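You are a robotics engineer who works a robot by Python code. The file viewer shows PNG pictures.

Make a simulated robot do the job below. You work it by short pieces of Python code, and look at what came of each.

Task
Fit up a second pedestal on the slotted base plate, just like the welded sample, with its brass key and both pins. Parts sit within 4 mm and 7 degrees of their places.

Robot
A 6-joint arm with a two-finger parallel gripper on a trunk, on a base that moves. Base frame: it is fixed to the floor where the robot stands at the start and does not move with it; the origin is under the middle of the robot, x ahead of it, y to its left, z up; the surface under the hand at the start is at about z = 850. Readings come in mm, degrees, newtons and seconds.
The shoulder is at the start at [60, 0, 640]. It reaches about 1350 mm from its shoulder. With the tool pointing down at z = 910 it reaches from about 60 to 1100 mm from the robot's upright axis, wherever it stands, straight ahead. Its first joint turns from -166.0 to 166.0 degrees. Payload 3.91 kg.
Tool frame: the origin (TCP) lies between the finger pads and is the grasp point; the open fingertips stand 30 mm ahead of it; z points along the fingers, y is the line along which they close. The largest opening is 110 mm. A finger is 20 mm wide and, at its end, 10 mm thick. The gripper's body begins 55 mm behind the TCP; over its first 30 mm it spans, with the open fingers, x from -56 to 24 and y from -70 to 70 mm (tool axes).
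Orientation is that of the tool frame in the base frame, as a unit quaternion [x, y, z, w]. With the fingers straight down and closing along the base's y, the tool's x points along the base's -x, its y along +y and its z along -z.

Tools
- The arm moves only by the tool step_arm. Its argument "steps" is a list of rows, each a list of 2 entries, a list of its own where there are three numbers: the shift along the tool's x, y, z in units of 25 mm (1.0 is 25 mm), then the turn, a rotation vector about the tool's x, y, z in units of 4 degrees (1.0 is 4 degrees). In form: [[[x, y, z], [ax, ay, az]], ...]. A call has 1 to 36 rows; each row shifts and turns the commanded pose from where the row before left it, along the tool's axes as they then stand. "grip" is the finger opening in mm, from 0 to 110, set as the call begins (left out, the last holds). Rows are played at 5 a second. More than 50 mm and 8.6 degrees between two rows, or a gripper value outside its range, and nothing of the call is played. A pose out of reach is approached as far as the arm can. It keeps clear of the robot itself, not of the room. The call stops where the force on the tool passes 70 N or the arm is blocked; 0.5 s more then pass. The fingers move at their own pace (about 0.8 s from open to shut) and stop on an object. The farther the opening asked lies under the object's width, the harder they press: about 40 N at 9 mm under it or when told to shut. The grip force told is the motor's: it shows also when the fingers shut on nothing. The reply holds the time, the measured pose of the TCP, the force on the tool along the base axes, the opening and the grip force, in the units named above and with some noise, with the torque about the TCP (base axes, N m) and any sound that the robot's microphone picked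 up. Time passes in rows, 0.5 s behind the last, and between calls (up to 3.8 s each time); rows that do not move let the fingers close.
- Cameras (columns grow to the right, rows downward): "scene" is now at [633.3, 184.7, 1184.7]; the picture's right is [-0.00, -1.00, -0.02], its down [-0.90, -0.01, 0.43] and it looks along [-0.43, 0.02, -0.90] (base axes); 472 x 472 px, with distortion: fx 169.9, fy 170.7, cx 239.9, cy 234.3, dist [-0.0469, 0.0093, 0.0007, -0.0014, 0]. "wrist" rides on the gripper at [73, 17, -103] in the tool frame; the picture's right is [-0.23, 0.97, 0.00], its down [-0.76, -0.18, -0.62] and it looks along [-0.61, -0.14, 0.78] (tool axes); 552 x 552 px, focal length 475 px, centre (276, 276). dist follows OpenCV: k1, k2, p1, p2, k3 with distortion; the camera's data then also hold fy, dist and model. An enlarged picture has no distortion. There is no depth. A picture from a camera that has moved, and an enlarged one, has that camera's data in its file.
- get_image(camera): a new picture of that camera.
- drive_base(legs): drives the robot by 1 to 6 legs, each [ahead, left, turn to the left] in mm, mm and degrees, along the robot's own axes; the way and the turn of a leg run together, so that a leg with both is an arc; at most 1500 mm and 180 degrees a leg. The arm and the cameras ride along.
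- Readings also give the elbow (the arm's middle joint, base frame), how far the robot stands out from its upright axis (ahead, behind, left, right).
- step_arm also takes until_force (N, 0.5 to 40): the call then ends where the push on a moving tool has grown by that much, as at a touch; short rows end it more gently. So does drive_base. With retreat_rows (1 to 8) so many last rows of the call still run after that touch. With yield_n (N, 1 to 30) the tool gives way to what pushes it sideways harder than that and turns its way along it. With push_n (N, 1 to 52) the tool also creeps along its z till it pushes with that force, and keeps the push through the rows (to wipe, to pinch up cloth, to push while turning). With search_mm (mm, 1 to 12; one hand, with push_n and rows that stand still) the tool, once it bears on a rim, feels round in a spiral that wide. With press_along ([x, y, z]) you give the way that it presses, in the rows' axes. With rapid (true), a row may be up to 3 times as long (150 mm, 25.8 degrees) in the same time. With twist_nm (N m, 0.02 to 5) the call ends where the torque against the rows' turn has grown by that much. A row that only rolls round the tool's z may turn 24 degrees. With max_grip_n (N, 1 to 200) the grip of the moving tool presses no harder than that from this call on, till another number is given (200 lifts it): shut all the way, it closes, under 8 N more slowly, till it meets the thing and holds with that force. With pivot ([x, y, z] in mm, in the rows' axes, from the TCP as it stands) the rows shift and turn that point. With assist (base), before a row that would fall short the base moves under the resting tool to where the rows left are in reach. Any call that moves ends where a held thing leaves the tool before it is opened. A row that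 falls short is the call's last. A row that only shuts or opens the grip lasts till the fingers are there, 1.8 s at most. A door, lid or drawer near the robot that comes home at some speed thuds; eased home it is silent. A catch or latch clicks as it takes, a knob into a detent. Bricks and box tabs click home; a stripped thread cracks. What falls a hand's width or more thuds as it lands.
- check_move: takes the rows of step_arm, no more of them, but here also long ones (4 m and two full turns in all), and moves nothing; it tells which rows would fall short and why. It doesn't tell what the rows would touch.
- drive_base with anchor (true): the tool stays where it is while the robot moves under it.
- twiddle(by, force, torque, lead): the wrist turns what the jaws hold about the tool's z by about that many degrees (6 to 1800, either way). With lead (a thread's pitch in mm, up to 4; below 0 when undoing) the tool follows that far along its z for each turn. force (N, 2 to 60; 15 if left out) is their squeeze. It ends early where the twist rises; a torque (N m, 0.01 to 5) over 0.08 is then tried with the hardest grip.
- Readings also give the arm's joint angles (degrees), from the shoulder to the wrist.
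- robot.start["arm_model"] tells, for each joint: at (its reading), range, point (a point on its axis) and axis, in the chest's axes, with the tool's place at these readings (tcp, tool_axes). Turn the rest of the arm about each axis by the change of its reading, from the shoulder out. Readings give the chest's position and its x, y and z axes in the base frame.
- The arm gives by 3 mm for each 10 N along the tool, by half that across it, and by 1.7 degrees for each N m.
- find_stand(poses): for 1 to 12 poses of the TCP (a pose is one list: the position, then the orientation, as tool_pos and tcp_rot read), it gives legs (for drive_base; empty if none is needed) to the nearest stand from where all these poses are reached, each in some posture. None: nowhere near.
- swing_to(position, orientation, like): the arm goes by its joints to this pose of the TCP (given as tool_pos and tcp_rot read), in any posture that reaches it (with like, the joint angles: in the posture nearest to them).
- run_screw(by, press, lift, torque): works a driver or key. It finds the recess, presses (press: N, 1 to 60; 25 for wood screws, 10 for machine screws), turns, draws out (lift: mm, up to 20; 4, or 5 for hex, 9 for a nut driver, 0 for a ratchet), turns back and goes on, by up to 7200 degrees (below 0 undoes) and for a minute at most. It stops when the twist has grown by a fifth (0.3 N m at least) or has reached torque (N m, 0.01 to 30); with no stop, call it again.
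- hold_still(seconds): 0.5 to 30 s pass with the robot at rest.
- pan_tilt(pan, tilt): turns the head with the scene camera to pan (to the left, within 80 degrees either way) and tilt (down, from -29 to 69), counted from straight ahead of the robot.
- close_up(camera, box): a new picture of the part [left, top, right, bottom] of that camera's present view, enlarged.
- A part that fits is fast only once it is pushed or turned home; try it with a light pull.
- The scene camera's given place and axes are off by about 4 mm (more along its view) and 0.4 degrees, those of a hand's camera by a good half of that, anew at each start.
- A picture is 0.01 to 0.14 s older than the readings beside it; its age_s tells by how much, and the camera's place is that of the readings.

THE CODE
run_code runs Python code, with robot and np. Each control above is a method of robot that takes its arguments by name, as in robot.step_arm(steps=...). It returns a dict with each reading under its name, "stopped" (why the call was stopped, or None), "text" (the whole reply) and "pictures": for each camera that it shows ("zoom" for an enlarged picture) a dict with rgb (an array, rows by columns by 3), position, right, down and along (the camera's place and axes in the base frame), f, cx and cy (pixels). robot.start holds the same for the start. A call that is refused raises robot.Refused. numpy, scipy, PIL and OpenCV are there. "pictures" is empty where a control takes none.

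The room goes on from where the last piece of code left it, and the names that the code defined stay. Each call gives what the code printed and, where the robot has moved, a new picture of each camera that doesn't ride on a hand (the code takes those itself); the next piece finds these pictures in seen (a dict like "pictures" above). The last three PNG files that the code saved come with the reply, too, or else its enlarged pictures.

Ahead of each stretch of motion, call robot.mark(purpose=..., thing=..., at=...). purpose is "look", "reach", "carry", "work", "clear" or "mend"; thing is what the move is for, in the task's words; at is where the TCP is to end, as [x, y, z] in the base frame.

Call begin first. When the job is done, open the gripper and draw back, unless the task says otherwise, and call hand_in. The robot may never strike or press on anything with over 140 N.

Request:
begin()

```text
The code runs in /workdir/runs/start0.
t: 0.0
tool_pos: [566.1, 183.2, 1148.6]
tcp_rot: [0.0, 1.0, 0.0, 0.0]
contact_force: [-0.1, 0.7, -0.1]
moment: [0.01, 0.0, -0.01]
width: 109.9
grasp_force: 0.0
joint angles: [-20.0, -4.7, 0.0, 86.8, 0.0, 97.7, 20.0]
elbow: [57.5, -1.1, 1234.0]
robot x, y, heading: [2.7, 1.0, -0.1]
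stands out: [678.0, 305.0, 305.0, 305.0]
chest position: [61.5, -0.0, 639.7]
chest axes: [[1.0, 0.0, -0.0025], [0.0, 1.0, -0.0006], [0.0025, 0.0006, 1.0]]
head pan, tilt: [1.0, 25.4]
at 0 s; pictures: scene
```

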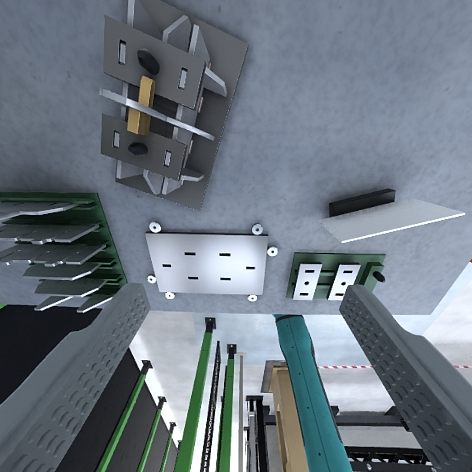

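```python
from PIL import Image
import json
print({k:(v if k not in('pictures',) else None) for k,v in robot.start.items()})
for c in ['scene','wrist']:
    r=robot.get_image(camera=c)
    p=r['pictures'][c]
    print(c,{k:v for k,v in p.items() if k!='rgb'})
    Image.fromarray(p['rgb']).resize((1104,1104),Image.LANCZOS).save(c+'0.png')
```

```text
{'stopped': None, 'text': 't: 0.0\ntool_pos: [566.1, 183.2, 1148.6]\ntcp_rot: [0.0, 1.0, 0.0, 0.0]\ncontact_force: [-0.1, 0.7, -0.1]\nmoment: [0.01, 0.0, -0.01]\nwidth: 109.9\ngrasp_force: 0.0\njoint angles: [-20.0, -4.7, 0.0, 86.8, 0.0, 97.7, 20.0]\nelbow: [57.5, -1.1, 1234.0]\nrobot x, y, heading: [2.7, 1.0, -0.1]\nstands out: [678.0, 305.0, 305.0, 305.0]\nchest position: [61.5, -0.0, 639.7]\nchest axes: [[1.0, 0.0, -0.0025], [0.0, 1.0, -0.0006], [0.0025, 0.0006, 1.0]]\nhead pan, tilt: [1.0, 25.4]', 't': 0.0, 'tool_pos': [566.1, 183.2, 1148.6], 'tcp_rot': [0.0, 1.0, 0.0, 0.0], 'contact_force': [-0.1, 0.7, -0.1], 'moment': [0.01, 0.0, -0.01], 'width': 109.9, 'grasp_force': 0.0, 'joint angles': [-20.0, -4.7, 0.0, 86.8, 0.0, 97.7, 20.0], 'elbow': [57.5, -1.1, 1234.0], 'robot x, y, heading': [2.7, 1.0, -0.1], 'stands out': [678.0, 305.0, 305.0, 305.0], 'chest position': [61.5, -0.0, 639.7], 'chest axes': [[1.0, 0.0, -0.0025], [0.0, 1.0, -0.0006], [0.0025, 0.0006, 1.0]], 'head pan, tilt': [1.0, 25.4], 'pictures': None, 'arm_model': {'at': [-19.97, -4.66, 0.0, 86.83, 0.02, 97.71, 19.99], 'range': [[-164.0, 164.0], [-84.0, 118.0], [0.0, 0.0], [2.0, 147.0], [-164.0, 164.0], [-115.0, 115.0], [-172.0, 172.0]], 'point': [[-1.2, -0.3, -149.3], [-1.6, -0.4, 0.7], [-15.6, -5.4, 177.9], [-5.0, -1.4, 595.3], [151.9, 55.7, 665.3], [498.2, 181.6, 717.0], [498.6, 181.7, 647.0]], 'axis': [[0.0025, 0.0006, -1.0], [-0.3416, 0.9399, -0.0003], [0.0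, 0.0, 0.0], [-0.3416, 0.9399, -0.0003], [0.9307, 0.3383, 0.1387], [-0.3416, 0.9398, 0.0001], [0.0043, 0.0017, -1.0]], 'slides': [False, False, False, False, False, False, False], 'tcp': [499.1, 181.9, 512.0], 'tool_axes': [[-1.0, 0.0002, -0.0043], [0.0002, 1.0, 0.0017], [0.0043, 0.0017, -1.0]]}}
scene {'position': array([ 633.3,  184.7, 1184.7]), 'right': array([-3.000e-04, -9.999e-01, -1.730e-02]), 'down': array([-0.9031, -0.0072,  0.4295]), 'along': array([-0.4295,  0.0157, -0.9029]), 'f': 169.9, 'cx': 239.9, 'cy': 234.3, 'fy': 170.7, 'dist': array([-0.0469,  0.0093,  0.0007, -0.0014,  0.    ]), 'model': 'radial', 'age_s': 0.038}
wrist {'position': array([ 492.4,  199.7, 1251.7]), 'right': array([0.2286, 0.9735, 0.001 ]), 'down': array([ 0.762 , -0.1796,  0.6222]), 'along': array([ 0.606 , -0.1415, -0.7828]), 'f': 475.0, 'cx': 276.0, 'cy': 276.0, 'age_s': 0.033}
at 0 s; pictures: scene0.png, wrist0.png
```

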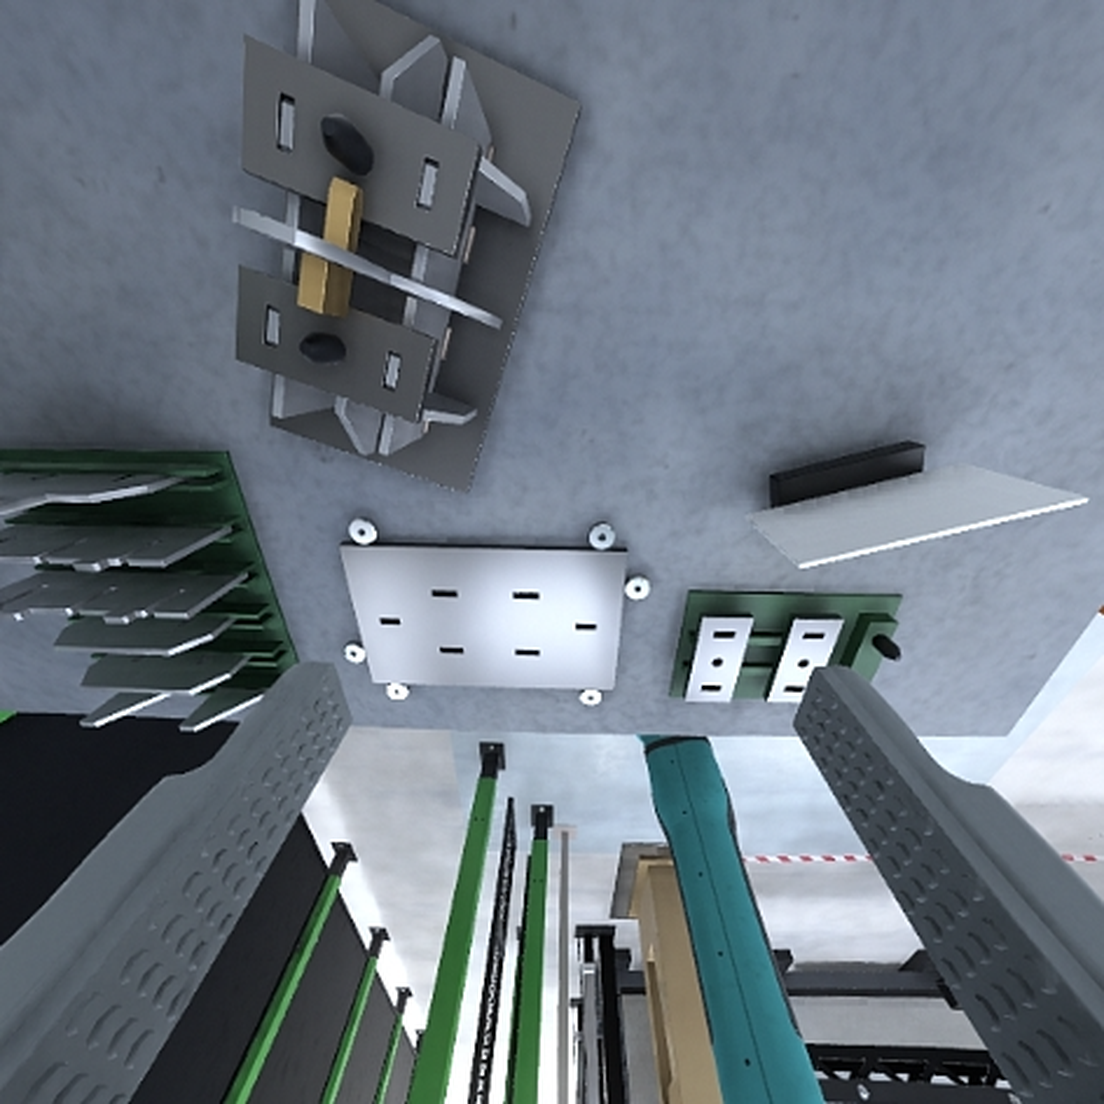

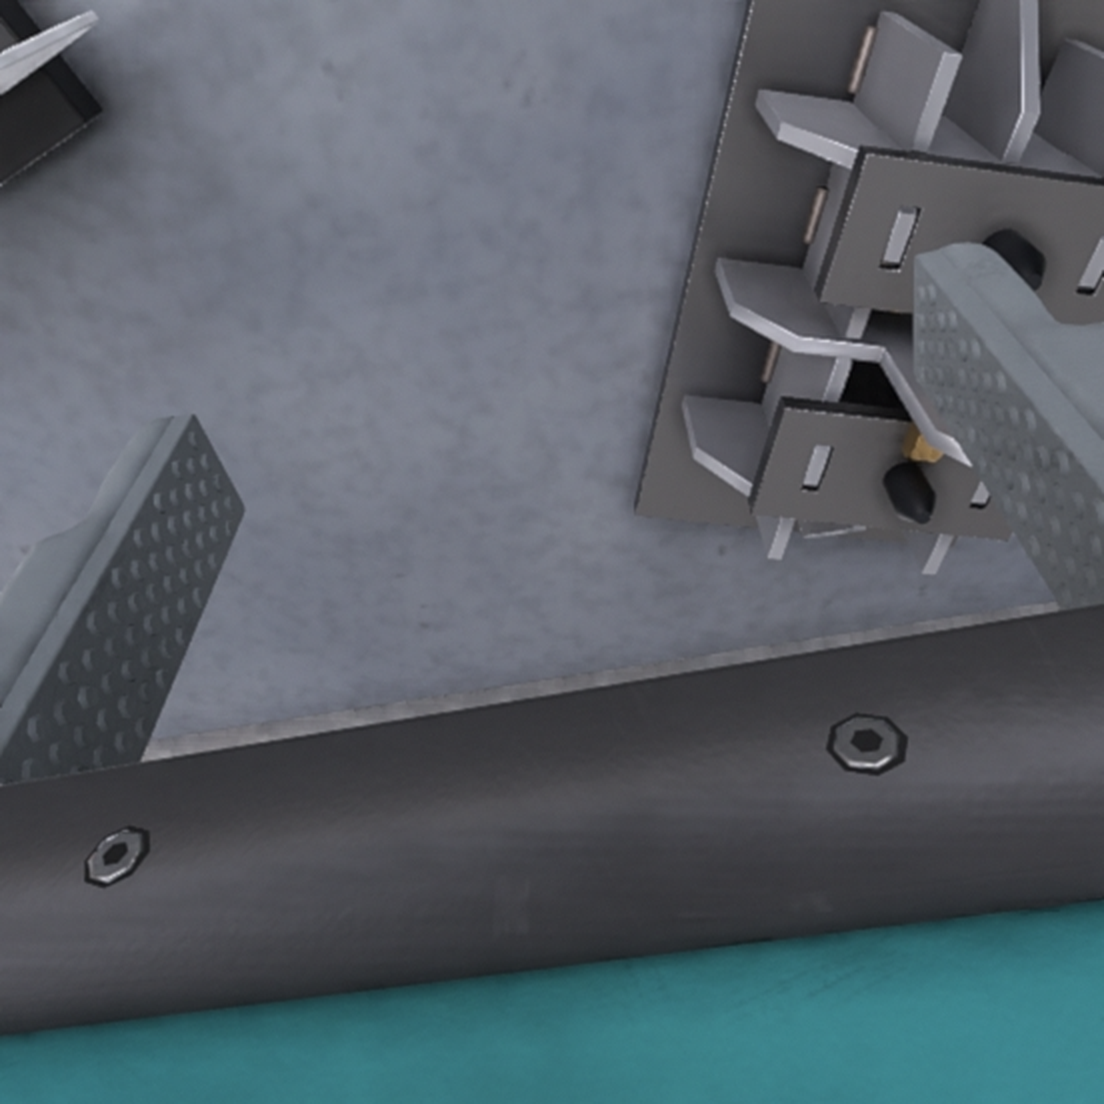

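```python
def cu(cam,box,name=None,scale=None):
    r=robot.close_up(camera=cam,box=box)
    p=r['pictures']['zoom']
    if name:
        im=Image.fromarray(p['rgb'])
        if scale: im=im.resize((int(im.width*scale),int(im.height*scale)),Image.LANCZOS)
        im.save(name)
    return p
p=cu('scene',[70,0,290,220],'a.png',2)
print({k:(v if k!='rgb' else v.shape) for k,v in p.items()})
p=cu('scene',[0,170,160,330],'b.png',2)
print({k:(v if k!='rgb' else v.shape) for k,v in p.items()})
p=cu('scene',[280,160,472,352],'c.png',2)
```

```text
{'position': array([ 633.3,  184.7, 1184.7]), 'right': array([-3.000e-04, -9.999e-01, -1.730e-02]), 'down': array([-0.9031, -0.0072,  0.4295]), 'along': array([-0.4295,  0.0157, -0.9029]), 'f': 342.0, 'cx': 361.5, 'cy': 500.7, 'age_s': 0.038, 'rgb': (472, 472, 3)}
{'position': array([ 633.3,  184.7, 1184.7]), 'right': array([-3.000e-04, -9.999e-01, -1.730e-02]), 'down': array([-0.9031, -0.0072,  0.4295]), 'along': array([-0.4295,  0.0157, -0.9029]), 'f': 464.0, 'cx': 692.0, 'cy': 191.8, 'age_s': 0.038, 'rgb': (472, 472, 3)}
at 0 s; pictures: a.png, b.png, c.png
```

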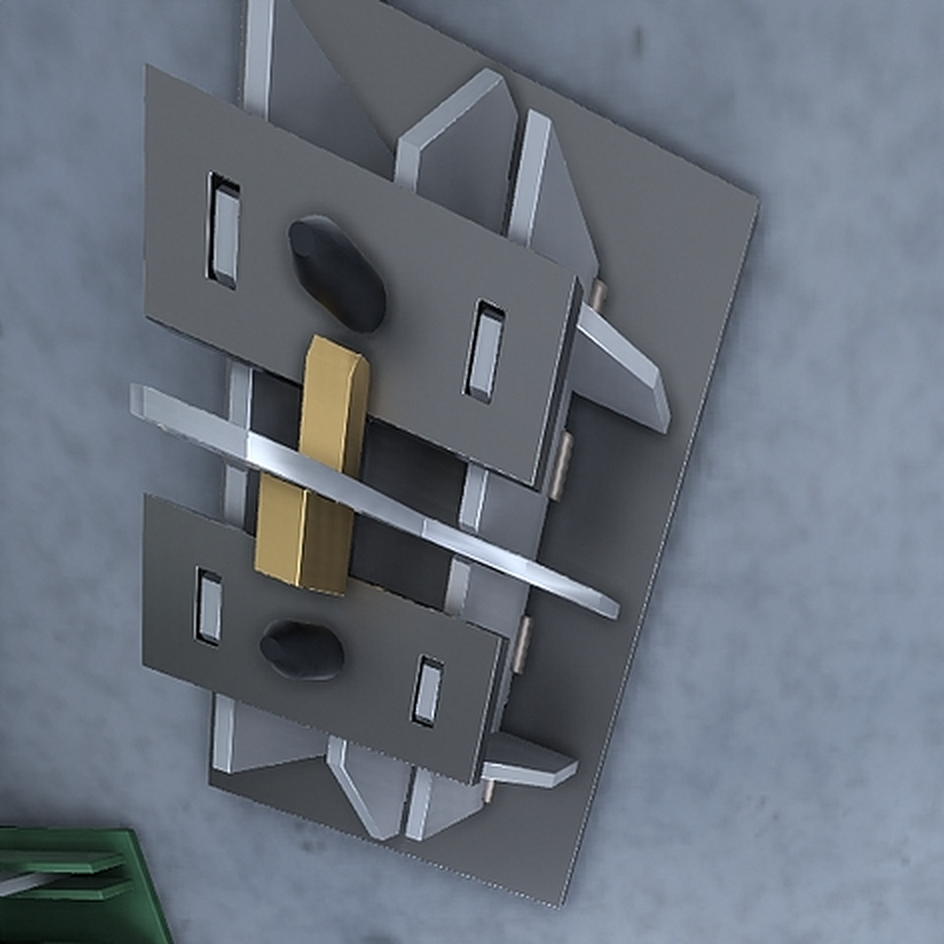

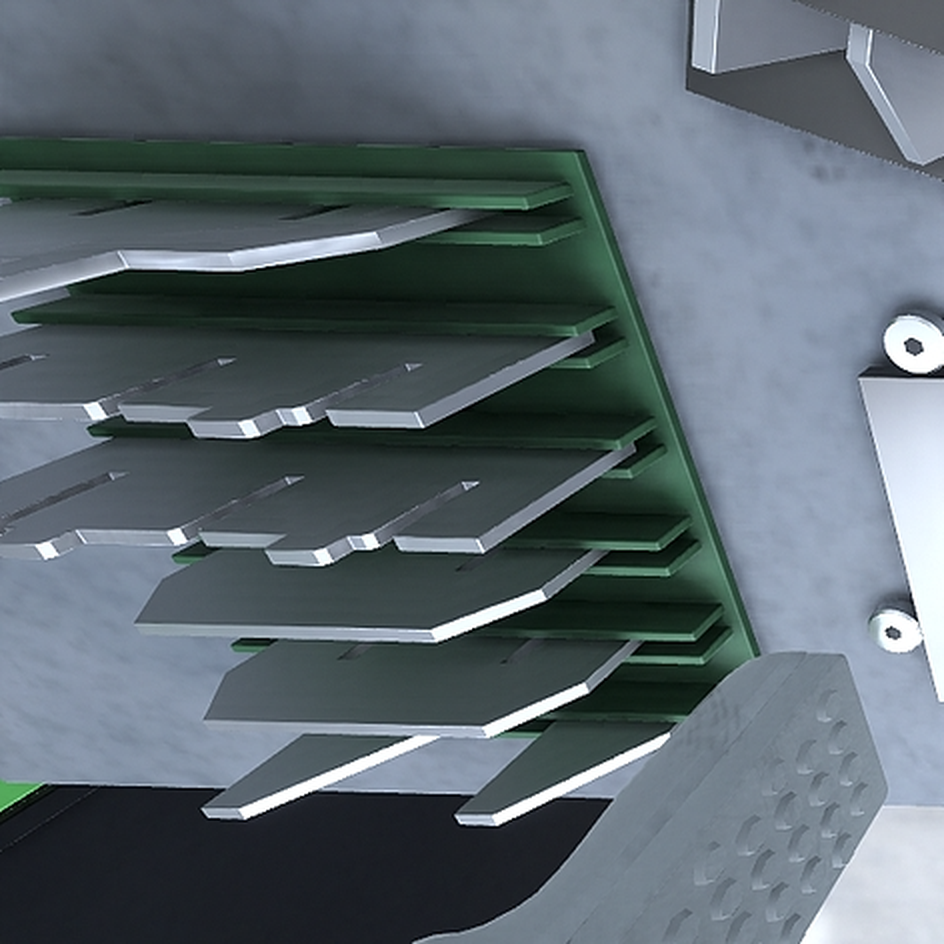

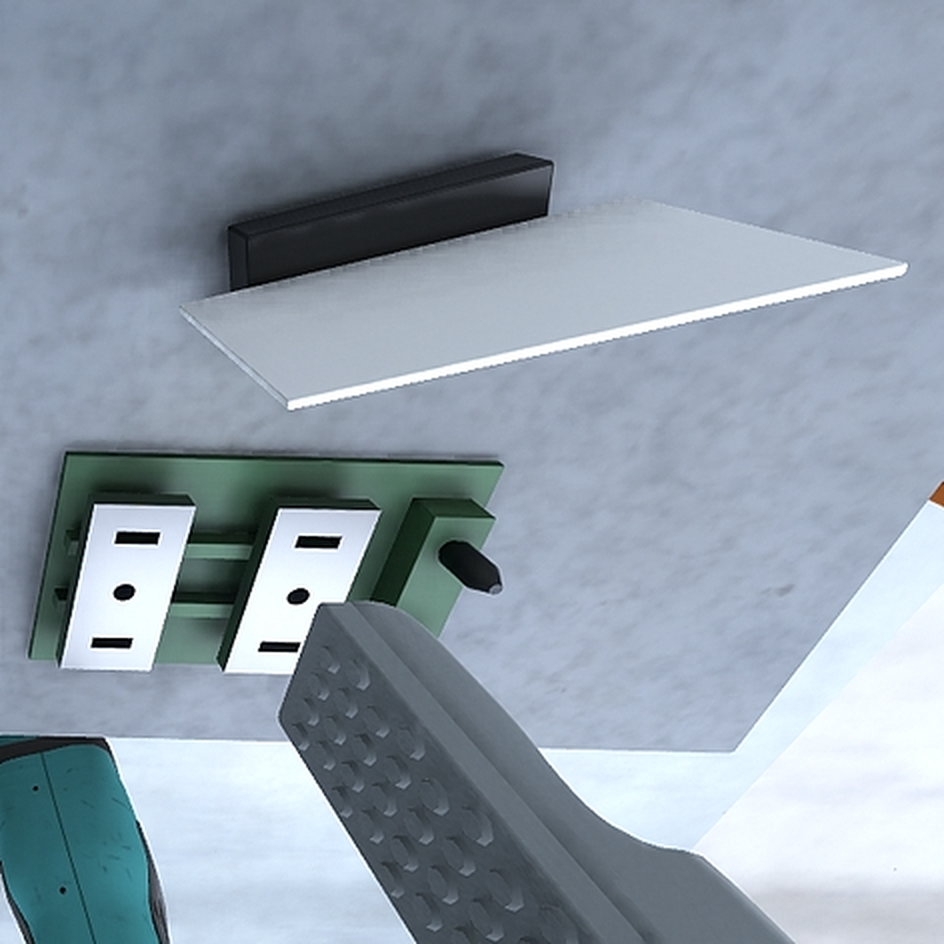

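```python
import cv2
from scipy.spatial.transform import Rotation as Rot
np.set_printoptions(precision=2,suppress=True,linewidth=160)
def ray(p,u,v):
    if 'dist' in p and p.get('dist') is not None:
        K=np.array([[p['f'],0,p['cx']],[0,p.get('fy',p['f']),p['cy']],[0,0,1]])
        xy=cv2.undistortPointsIter(np.array([[[u,v]]],float),K,np.array(p['dist'],float),None,None,(3,100,1e-9))[0,0]
    else:
        xy=[(u-p['cx'])/p['f'],(v-p['cy'])/p['f']]
    d=xy[0]*np.array(p['right'])+xy[1]*np.array(p['down'])+np.array(p['along'])
    return np.array(p['position'],float),d/np.linalg.norm(d)
def onz(p,u,v,z):
    o,d=ray(p,u,v); return o+d*(z-o[2])/d[2]
def proj(p,P):
    P=np.atleast_2d(np.array(P,float))-np.array(p['position'])
    X=P@np.array(p['right']);Y=P@np.array(p['down']);Z=P@np.array(p['along'])
    x=X/Z;y=Y/Z
    if 'dist' in p and p.get('dist') is not None:
        k1,k2,p1,p2,k3=p['dist'];r2=x*x+y*y;rad=1+k1*r2+k2*r2**2+k3*r2**3
        x,y=x*rad+2*p1*x*y+p2*(r2+2*x*x),y*rad+p1*(r2+2*y*y)+2*p2*x*y
    return np.stack([x*p['f']+p['cx'],y*p.get('fy',p['f'])+p['cy']],1)
S0=robot.get_image(camera='scene')['pictures']['scene']
W0=robot.get_image(camera='wrist')['pictures']['wrist']
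k=472/1104
for n,(u,v,z) in dict(bp1=(342,546,860),bp2=(627,551,860),bp3=(615,689,860),bp4=(371,682,860),s1=(581,104,860),s2=(470,491,860),s3=(271,424,860),
   rack=(229,452,855),rack2=(298,662,855),tray1=(689,591,855),tray2=(901,595,855),tray3=(670,696,855),card1=(770,475,860),card2=(915,442,860),tedge=(500,732,850),tcorner=(1008,736,850)).items():
    print(n,onz(S0,u*k,v*k,z))
Z0={}
Z0['bp']=cu('scene',[135,190,285,340],'a.png',2)
Z0['w']=cu('wrist',[290,0,552,300],'b.png',2)
Z0['s']=cu('scene',[70,0,290,220])
Z0['rack']=cu('scene',[0,170,160,330])
Z0['tray']=cu('scene',[280,230,390,340],'c.png',2)
```

```text
bp1 [479.39 392.6  860.  ]
bp2 [476.35 130.58 860.  ]
bp3 [309.57 131.42 860.  ]
bp4 [313.91 400.57 860.  ]
s1 [778.08 177.67 860.  ]
s2 [531.87 268.06 860.  ]
s3 [588.71 426.87 860.  ]
rack [565.38 475.53 855.  ]
rack2 [335.5  481.01 855.  ]
tray1 [431.61  66.52 855.  ]
tray2 [ 428.05 -147.03  855.  ]
tray3 [294.53  68.17 855.  ]
card1 [547.67  15.34 860.  ]
card2 [577.09 -99.99 860.  ]
tedge [227.39 264.64 850.  ]
tcorner [ 219.13 -371.6   850.  ]
at 0 s; pictures: a.png, b.png, c.png
```

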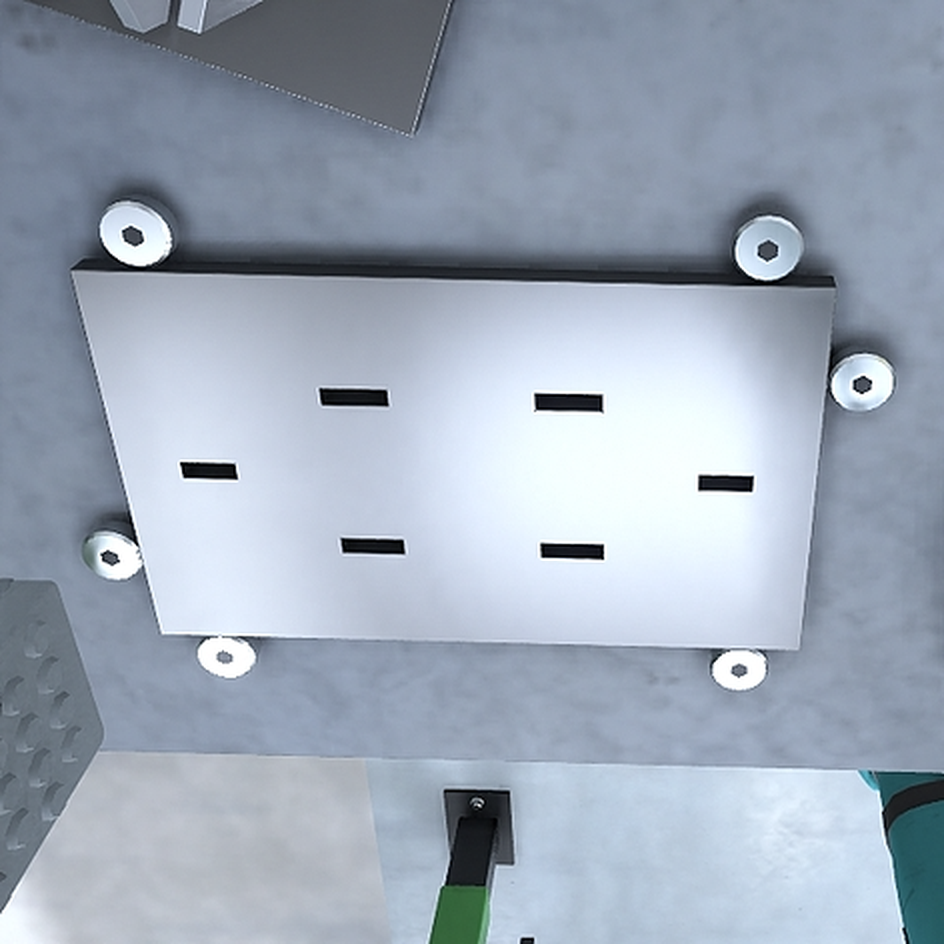

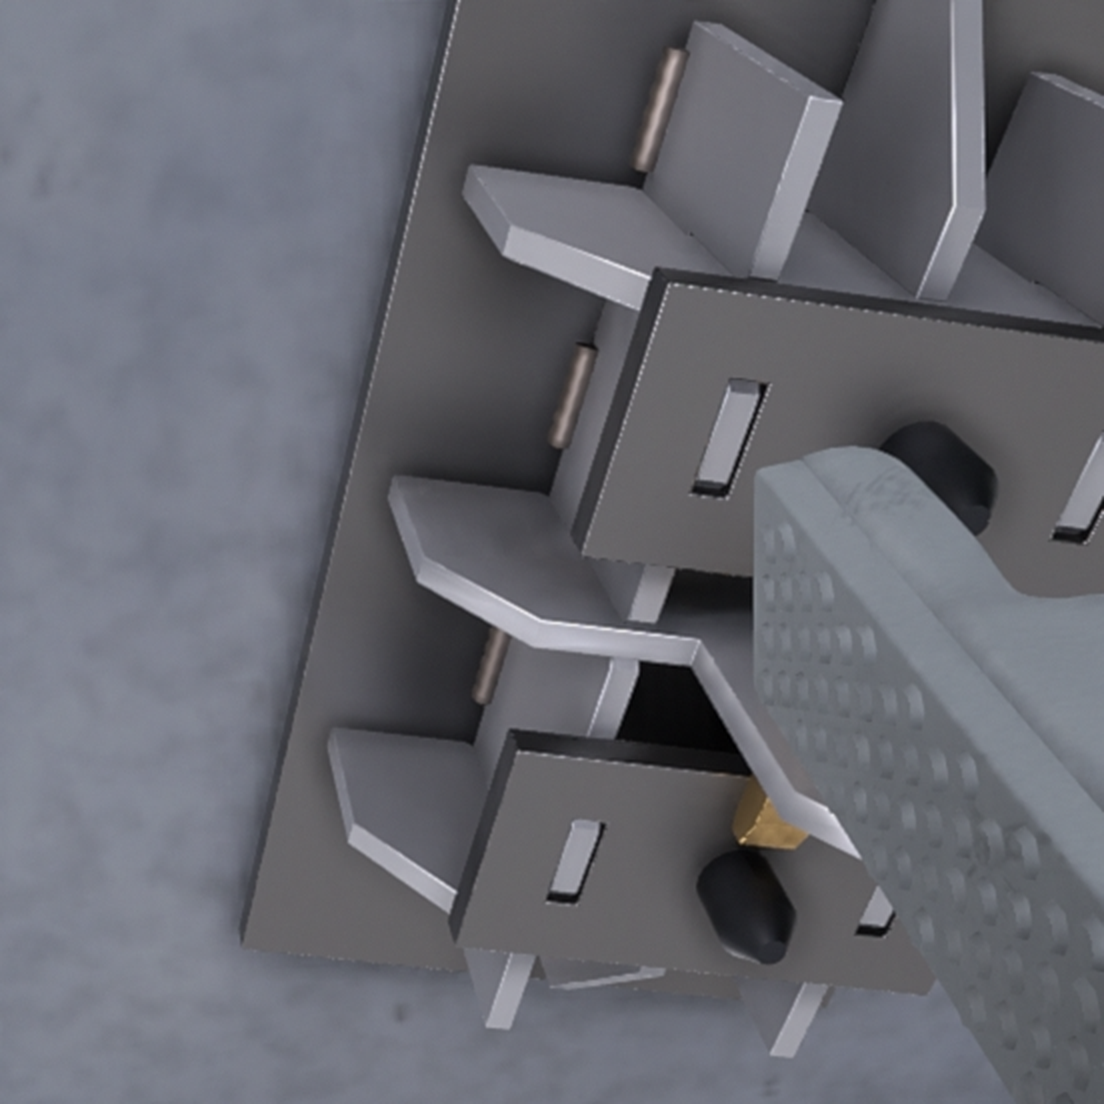

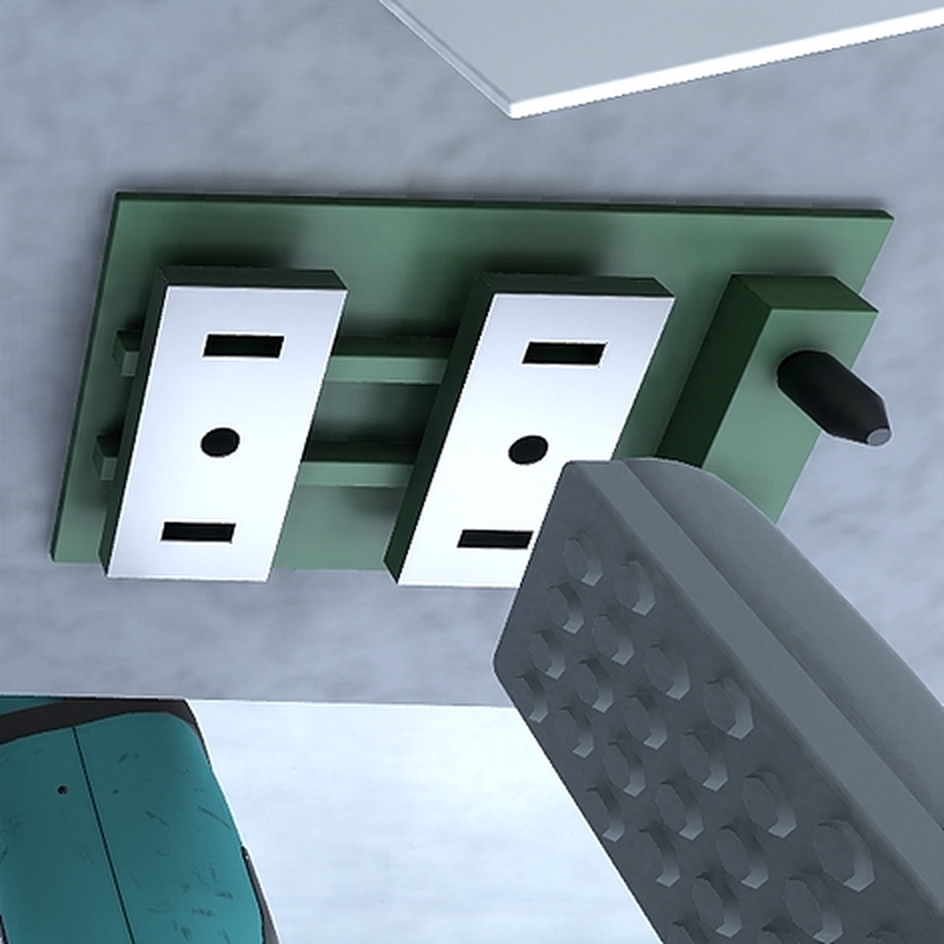

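```python
def tri(obs):
    A=np.zeros((3,3));b=np.zeros(3);rs=[]
    for p,u,v in obs:
        o,d=ray(p,u,v);M=np.eye(3)-np.outer(d,d);A+=M;b+=M@o;rs.append((o,M))
    P=np.linalg.solve(A,b)
    return P,np.array([np.linalg.norm(M@(P-o)) for o,M in rs])
print(tri([(W0,97/2,17/2),(S0,750*k,516*k)]))
print(tri([(W0,97/2,17/2),(S0,802*k,568*k)]))
# sample points
s=Z0['s'];w=Z0['w']
for n,a,b in [('basecorner',(758,200),(247,947)),('cap far corner',(578,276),(457,945)),('cap far inner',(533,484),(518,753)),('cap near inner',(503,636),(584,553)),('cap near outer',(474,785),(668,284)),('pin top',(303,238),(767,948)),('web end far',(551,118),(486,1027)),('web end near',(422,840),(808,97)),('rib top',(250,432),(790,792))]:
    print(n,tri([(s,a[0]/2,a[1]/2),(w,b[0]/2,b[1]/2)]))
```

```text
(array([515.01,  29.81, 870.52]), array([0.41, 0.41]))
(array([515.09,  55.5 , 966.49]), array([16.2, 16.2]))
basecorner (array([772.54, 178.38, 872.93]), array([0.33, 0.33]))
cap far corner (array([724.81, 225.8 , 950.37]), array([0.41, 0.41]))
cap far inner (array([682.57, 242.86, 947.42]), array([0.17, 0.17]))
cap near inner (array([644.8 , 258.32, 943.56]), array([0.61, 0.61]))
cap near outer (array([599.74, 275.03, 942.53]), array([0.71, 0.71]))
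pin top (array([723.34, 284.03, 971.55]), array([0.22, 0.22]))
web end far (array([756.81, 231.07, 941.18]), array([0.05, 0.05]))
web end near (array([578.57, 301.12, 932.1 ]), array([0.46, 0.46]))
rib top (array([679.46, 288.24, 990.95]), array([6.89, 6.89]))
at 0 s; pictures: none, as the robot has not moved
```

```python
from scipy.spatial.transform import Slerp
import pickle
ST={'r':robot.start}
LOG=[]
def upd(r):
    if 'tool_pos' in r: ST['r']=r; LOG.append({k:v for k,v in r.items() if k not in('pictures','text')})
    return r
def cur():
    r=ST['r']; return np.array(r['tool_pos'],float),Rot.from_quat(r['tcp_rot'])
DOWN=Rot.from_quat([0,1,0,0])
def yawR(a): return Rot.from_euler('z',a,degrees=True)*DOWN
def show(r):
    R=Rot.from_quat(r['tcp_rot'])
    print('t',r['t'],'pos',r['tool_pos'],'rot',(R*DOWN.inv()).as_rotvec(degrees=True),'F',r['contact_force'],'M',r['moment'],'w',r['width'],'g',r['grasp_force'],'stop',r['stopped'])
    ex=[l for l in r['text'].split('\n') if not l.startswith(('t:','tool_pos','tcp_rot','contact_force','moment','width','grasp_force','joint angles','elbow','robot x','stands out','chest','head pan'))]
    if ex: print('   ',ex)
def rows_from(poses,p0,R0):
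    rows=[]
    for p,R in poses:
        rows.append([(R0.inv().apply(p-p0)/25).tolist(),((R0.inv()*R).as_rotvec(degrees=True)/4).tolist()]);p0,R0=p,R
    return rows
def plan(way,p0,R0,v=40,w=7,blend=25,ease=True):
    # way: list of (pos,Rot); a smooth path through the via points, eased at both ends
    P=[p0]+[np.array(a,float) for a,_ in way];Rs=[R0]+[b for _,b in way]
    seg=[max(np.linalg.norm(P[i+1]-P[i])/v,np.degrees((Rs[i].inv()*Rs[i+1]).magnitude())/w,1e-4) for i in range(len(way))]
    T=np.r_[0,np.cumsum(seg)];sl=Slerp(T,Rot.concatenate(Rs));P=np.array(P)
    def lin(t): return np.array([np.interp(t,T,P[:,j]) for j in range(3)])
    def pos(t):
        for i in range(1,len(T)-1):
            b=min(blend/v,seg[i-1]/2,seg[i]/2)
            if abs(t-T[i])<b:
                s=(t-T[i]+b)/(2*b);return (1-s)**2*lin(T[i]-b)+2*s*(1-s)*P[i]+s*s*lin(T[i]+b)
        return lin(t)
    n=1
    while True:
        wt=np.ones(n)
        if ease:
            for j,e in enumerate([.4,.75]):
                if j<n: wt[j]=min(wt[j],e);wt[-1-j]=min(wt[-1-j],e)
        if wt.sum()>=T[-1]:break
        n+=1
    ts=np.clip(np.cumsum(wt)/wt.sum()*T[-1],0,T[-1])
    return [(pos(t),sl(t)) for t in ts]
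def move(way,v=40,w=7,blend=25,still=0,ease=True,start=None,quiet=False,**kw):
    p0,R0=start if start is not None else cur()
    poses=plan(way,p0,R0,v,w,blend,ease)
    rows=rows_from(poses,p0,R0)+[[[0,0,0],[0,0,0]]]*still
    assert len(rows)<=36,len(rows)
    r=upd(robot.step_arm(steps=rows,**kw))
    ST['cmd']=poses[-1]
    if not quiet: show(r)
    return r
PICS={}
def snap(tag):
    for c in ['scene','wrist']:
        r=robot.get_image(camera=c);p=r['pictures'][c];p['cam']=c;p['tag']=tag;p['tool']=(ST['r']['tool_pos'],ST['r']['tcp_rot'])
        PICS[tag+'_'+c[0]]=p
        Image.fromarray(p['rgb']).resize((p['rgb'].shape[1]*2,)*2,Image.LANCZOS).save(c+'.png')
    ST['tag']=tag
def zoom(cam,box,name,save=True):
    p=cu(cam,list(map(int,box)),name+'.png' if save else None,2);p['cam']=cam;p['tag']=ST['tag'];p['tool']=(ST['r']['tool_pos'],ST['r']['tcp_rot']);PICS[name]=p;return p
snap('p0')
for n,b in dict(bp=[135,190,285,340],bpL=[140,215,220,295],bpR=[200,220,280,300],rk=[0,170,160,330],rk1=[0,185,80,265],rk2=[55,185,135,265],rk3=[15,240,95,320],rk4=[60,240,140,320],tr=[280,230,390,340],sm=[70,0,290,220],sm1=[90,40,190,140],sm2=[90,100,200,210]).items(): zoom('scene',b,'p0_'+n,False)
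zoom('wrist',[290,0,552,300],'p0_wsm',False)
robot.mark(purpose='look',thing='card and tray of small parts',at=[420,0,1120])
r=move([([420,0,1120],DOWN)])
print(r['text']);print(r['pictures'].keys())
snap('p1')
for c in 'sw': print({k:v for k,v in PICS['p1_'+c].items() if k!='rgb'})
```

```text
t 3.0 pos [416.5, -0.9, 1120.2] rot [0.   0.11 0.  ] F [-0.2, 0.0, -0.4] M [0.02, 0.05, 0.01] w 109.9 g 0.1 stop None
    ["joints allow a turn about the tool's z of: [170.0, -170.0]"]
t: 3.0
tool_pos: [416.5, -0.9, 1120.2]
tcp_rot: [0.0, 1.0, 0.0, -0.001]
contact_force: [-0.2, 0.0, -0.4]
moment: [0.02, 0.05, 0.01]
width: 109.9
grasp_force: 0.1
joint angles: [0.2, -22.2, 0.0, 104.3, 0.0, 97.8, -0.2]
elbow: [-120.2, 1.5, 1204.4]
joints allow a turn about the tool's z of: [170.0, -170.0]
robot x, y, heading: [2.7, 1.0, -0.1]
stands out: [529.0, 305.0, 305.0, 305.0]
chest position: [60.3, 0.1, 639.2]
chest axes: [[1.0, 0.0, -0.001], [0.0, 1.0, 0.0], [0.001, 0.0, 1.0]]
head pan, tilt: [1.0, 25.4]
dict_keys([])
{'position': array([ 484.4,    0.3, 1157.6]), 'right': array([-0.  , -1.  , -0.02]), 'down': array([-0.9 , -0.01,  0.43]), 'along': array([-0.43,  0.02, -0.9 ]), 'f': 169.9, 'cx': 239.9, 'cy': 234.3, 'fy': 170.7, 'dist': array([-0.05,  0.01,  0.  , -0.  ,  0.  ]), 'model': 'radial', 'age_s': 0.038, 'cam': 'scene', 'tag': 'p1', 'tool': ([416.5, -0.9, 1120.2], [0.0, 1.0, 0.0, -0.001])}
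{'position': array([ 342.9,   14.4, 1224.5]), 'right': array([0.23, 0.97, 0.  ]), 'down': array([ 0.76, -0.18,  0.62]), 'along': array([ 0.6 , -0.14, -0.78]), 'f': 475.0, 'cx': 276.0, 'cy': 276.0, 'age_s': 0.034, 'cam': 'wrist', 'tag': 'p1', 'tool': ([416.5, -0.9, 1120.2], [0.0, 1.0, 0.0, -0.001])}
at 3 s; pictures: scene, scene.png, wrist.png
```

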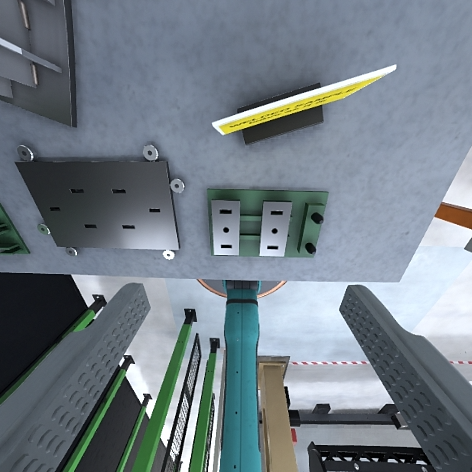

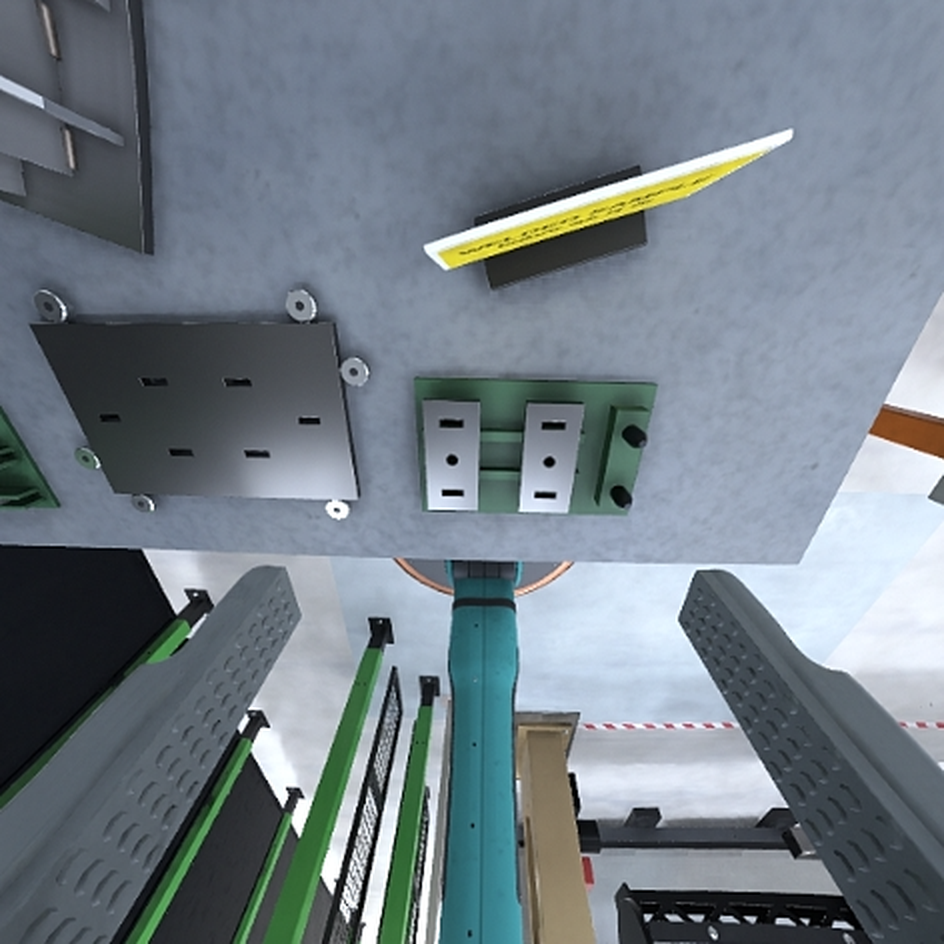

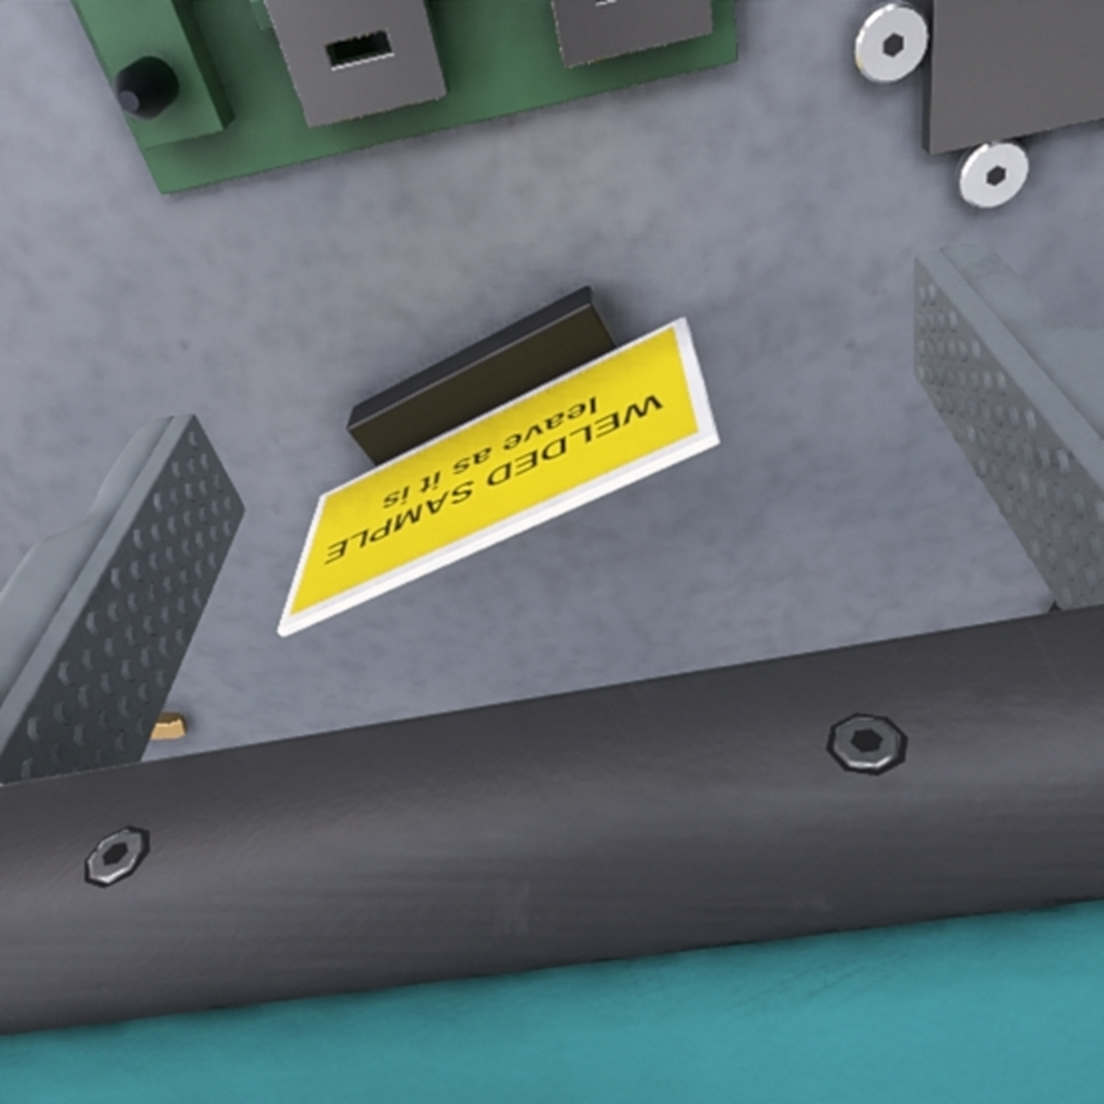

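```python
r=robot.get_image(camera='wrist');print(r['text'],[k for k in r]);print(r['pictures']['wrist']['position'])
r=robot.get_image(camera='scene');print(r['text'],[k for k in r]);print(r['pictures']['scene']['position'])
np.set_printoptions(precision=4)
print({k:v for k,v in seen['scene'].items() if k!='rgb'})
for c in 'sw': print({k:v for k,v in PICS['p1_'+c].items() if k!='rgb'})
np.set_printoptions(precision=2)
print(onz(PICS['p1_w'],88,363,870))
print(robot.check_move(steps=[[[0,0,0],[0,0,0]]])['text'])
snap('p1')
zoom('scene',[10,135,190,275],'p1_bp')
zoom('scene',[200,160,335,290],'p1_tr')
zoom('wrist',[40,320,132,412],'p1_key')
zoom('scene',[200,185,280,265],'p1_tr1',False);zoom('scene',[255,185,335,265],'p1_tr2',False);zoom('scene',[100,165,190,255],'p1_bpR',False);zoom('scene',[35,165,125,255],'p1_bpL',False)
zoom('wrist',[30,0,230,200],'p1_wtr',False);zoom('wrist',[410,0,552,142],'p1_wbp',False)
import os;os.remove('scene.png');os.remove('wrist.png')
```

```text
taken ['stopped', 'text', 'taken', 'pictures']
[ 342.9   14.4 1224.5]
taken ['stopped', 'text', 'taken', 'pictures']
[ 484.4    0.3 1157.6]
{'position': array([ 484.4,    0.3, 1157.6]), 'right': array([-0.0003, -0.9999, -0.0172]), 'down': array([-0.9027, -0.0072,  0.4302]), 'along': array([-0.4302,  0.0157, -0.9026]), 'f': 169.9, 'cx': 239.9, 'cy': 234.3, 'fy': 170.7, 'dist': array([-0.0469,  0.0093,  0.0007, -0.0014,  0.    ]), 'model': 'radial', 'age_s': 0.038}
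{'position': array([ 484.4,    0.3, 1157.6]), 'right': array([-0.0003, -0.9999, -0.0172]), 'down': array([-0.9027, -0.0072,  0.4302]), 'along': array([-0.4302,  0.0157, -0.9026]), 'f': 169.9, 'cx': 239.9, 'cy': 234.3, 'fy': 170.7, 'dist': array([-0.0469,  0.0093,  0.0007, -0.0014,  0.    ]), 'model': 'radial', 'age_s': 0.038, 'cam': 'scene', 'tag': 'p1', 'tool': ([416.5, -0.9, 1120.2], [0.0, 1.0, 0.0, -0.001])}
{'position': array([ 342.9,   14.4, 1224.5]), 'right': array([0.2273, 0.9738, 0.0009]), 'down': array([ 0.7632, -0.1787,  0.621 ]), 'along': array([ 0.6049, -0.1405, -0.7839]), 'f': 475.0, 'cx': 276.0, 'cy': 276.0, 'age_s': 0.034, 'cam': 'wrist', 'tag': 'p1', 'tool': ([416.5, -0.9, 1120.2], [0.0, 1.0, 0.0, -0.001])}
[ 689.05 -280.96  870.  ]
every row is in reach
at 3 s; pictures: scene, p1_bp.png, p1_tr.png, p1_key.png
```

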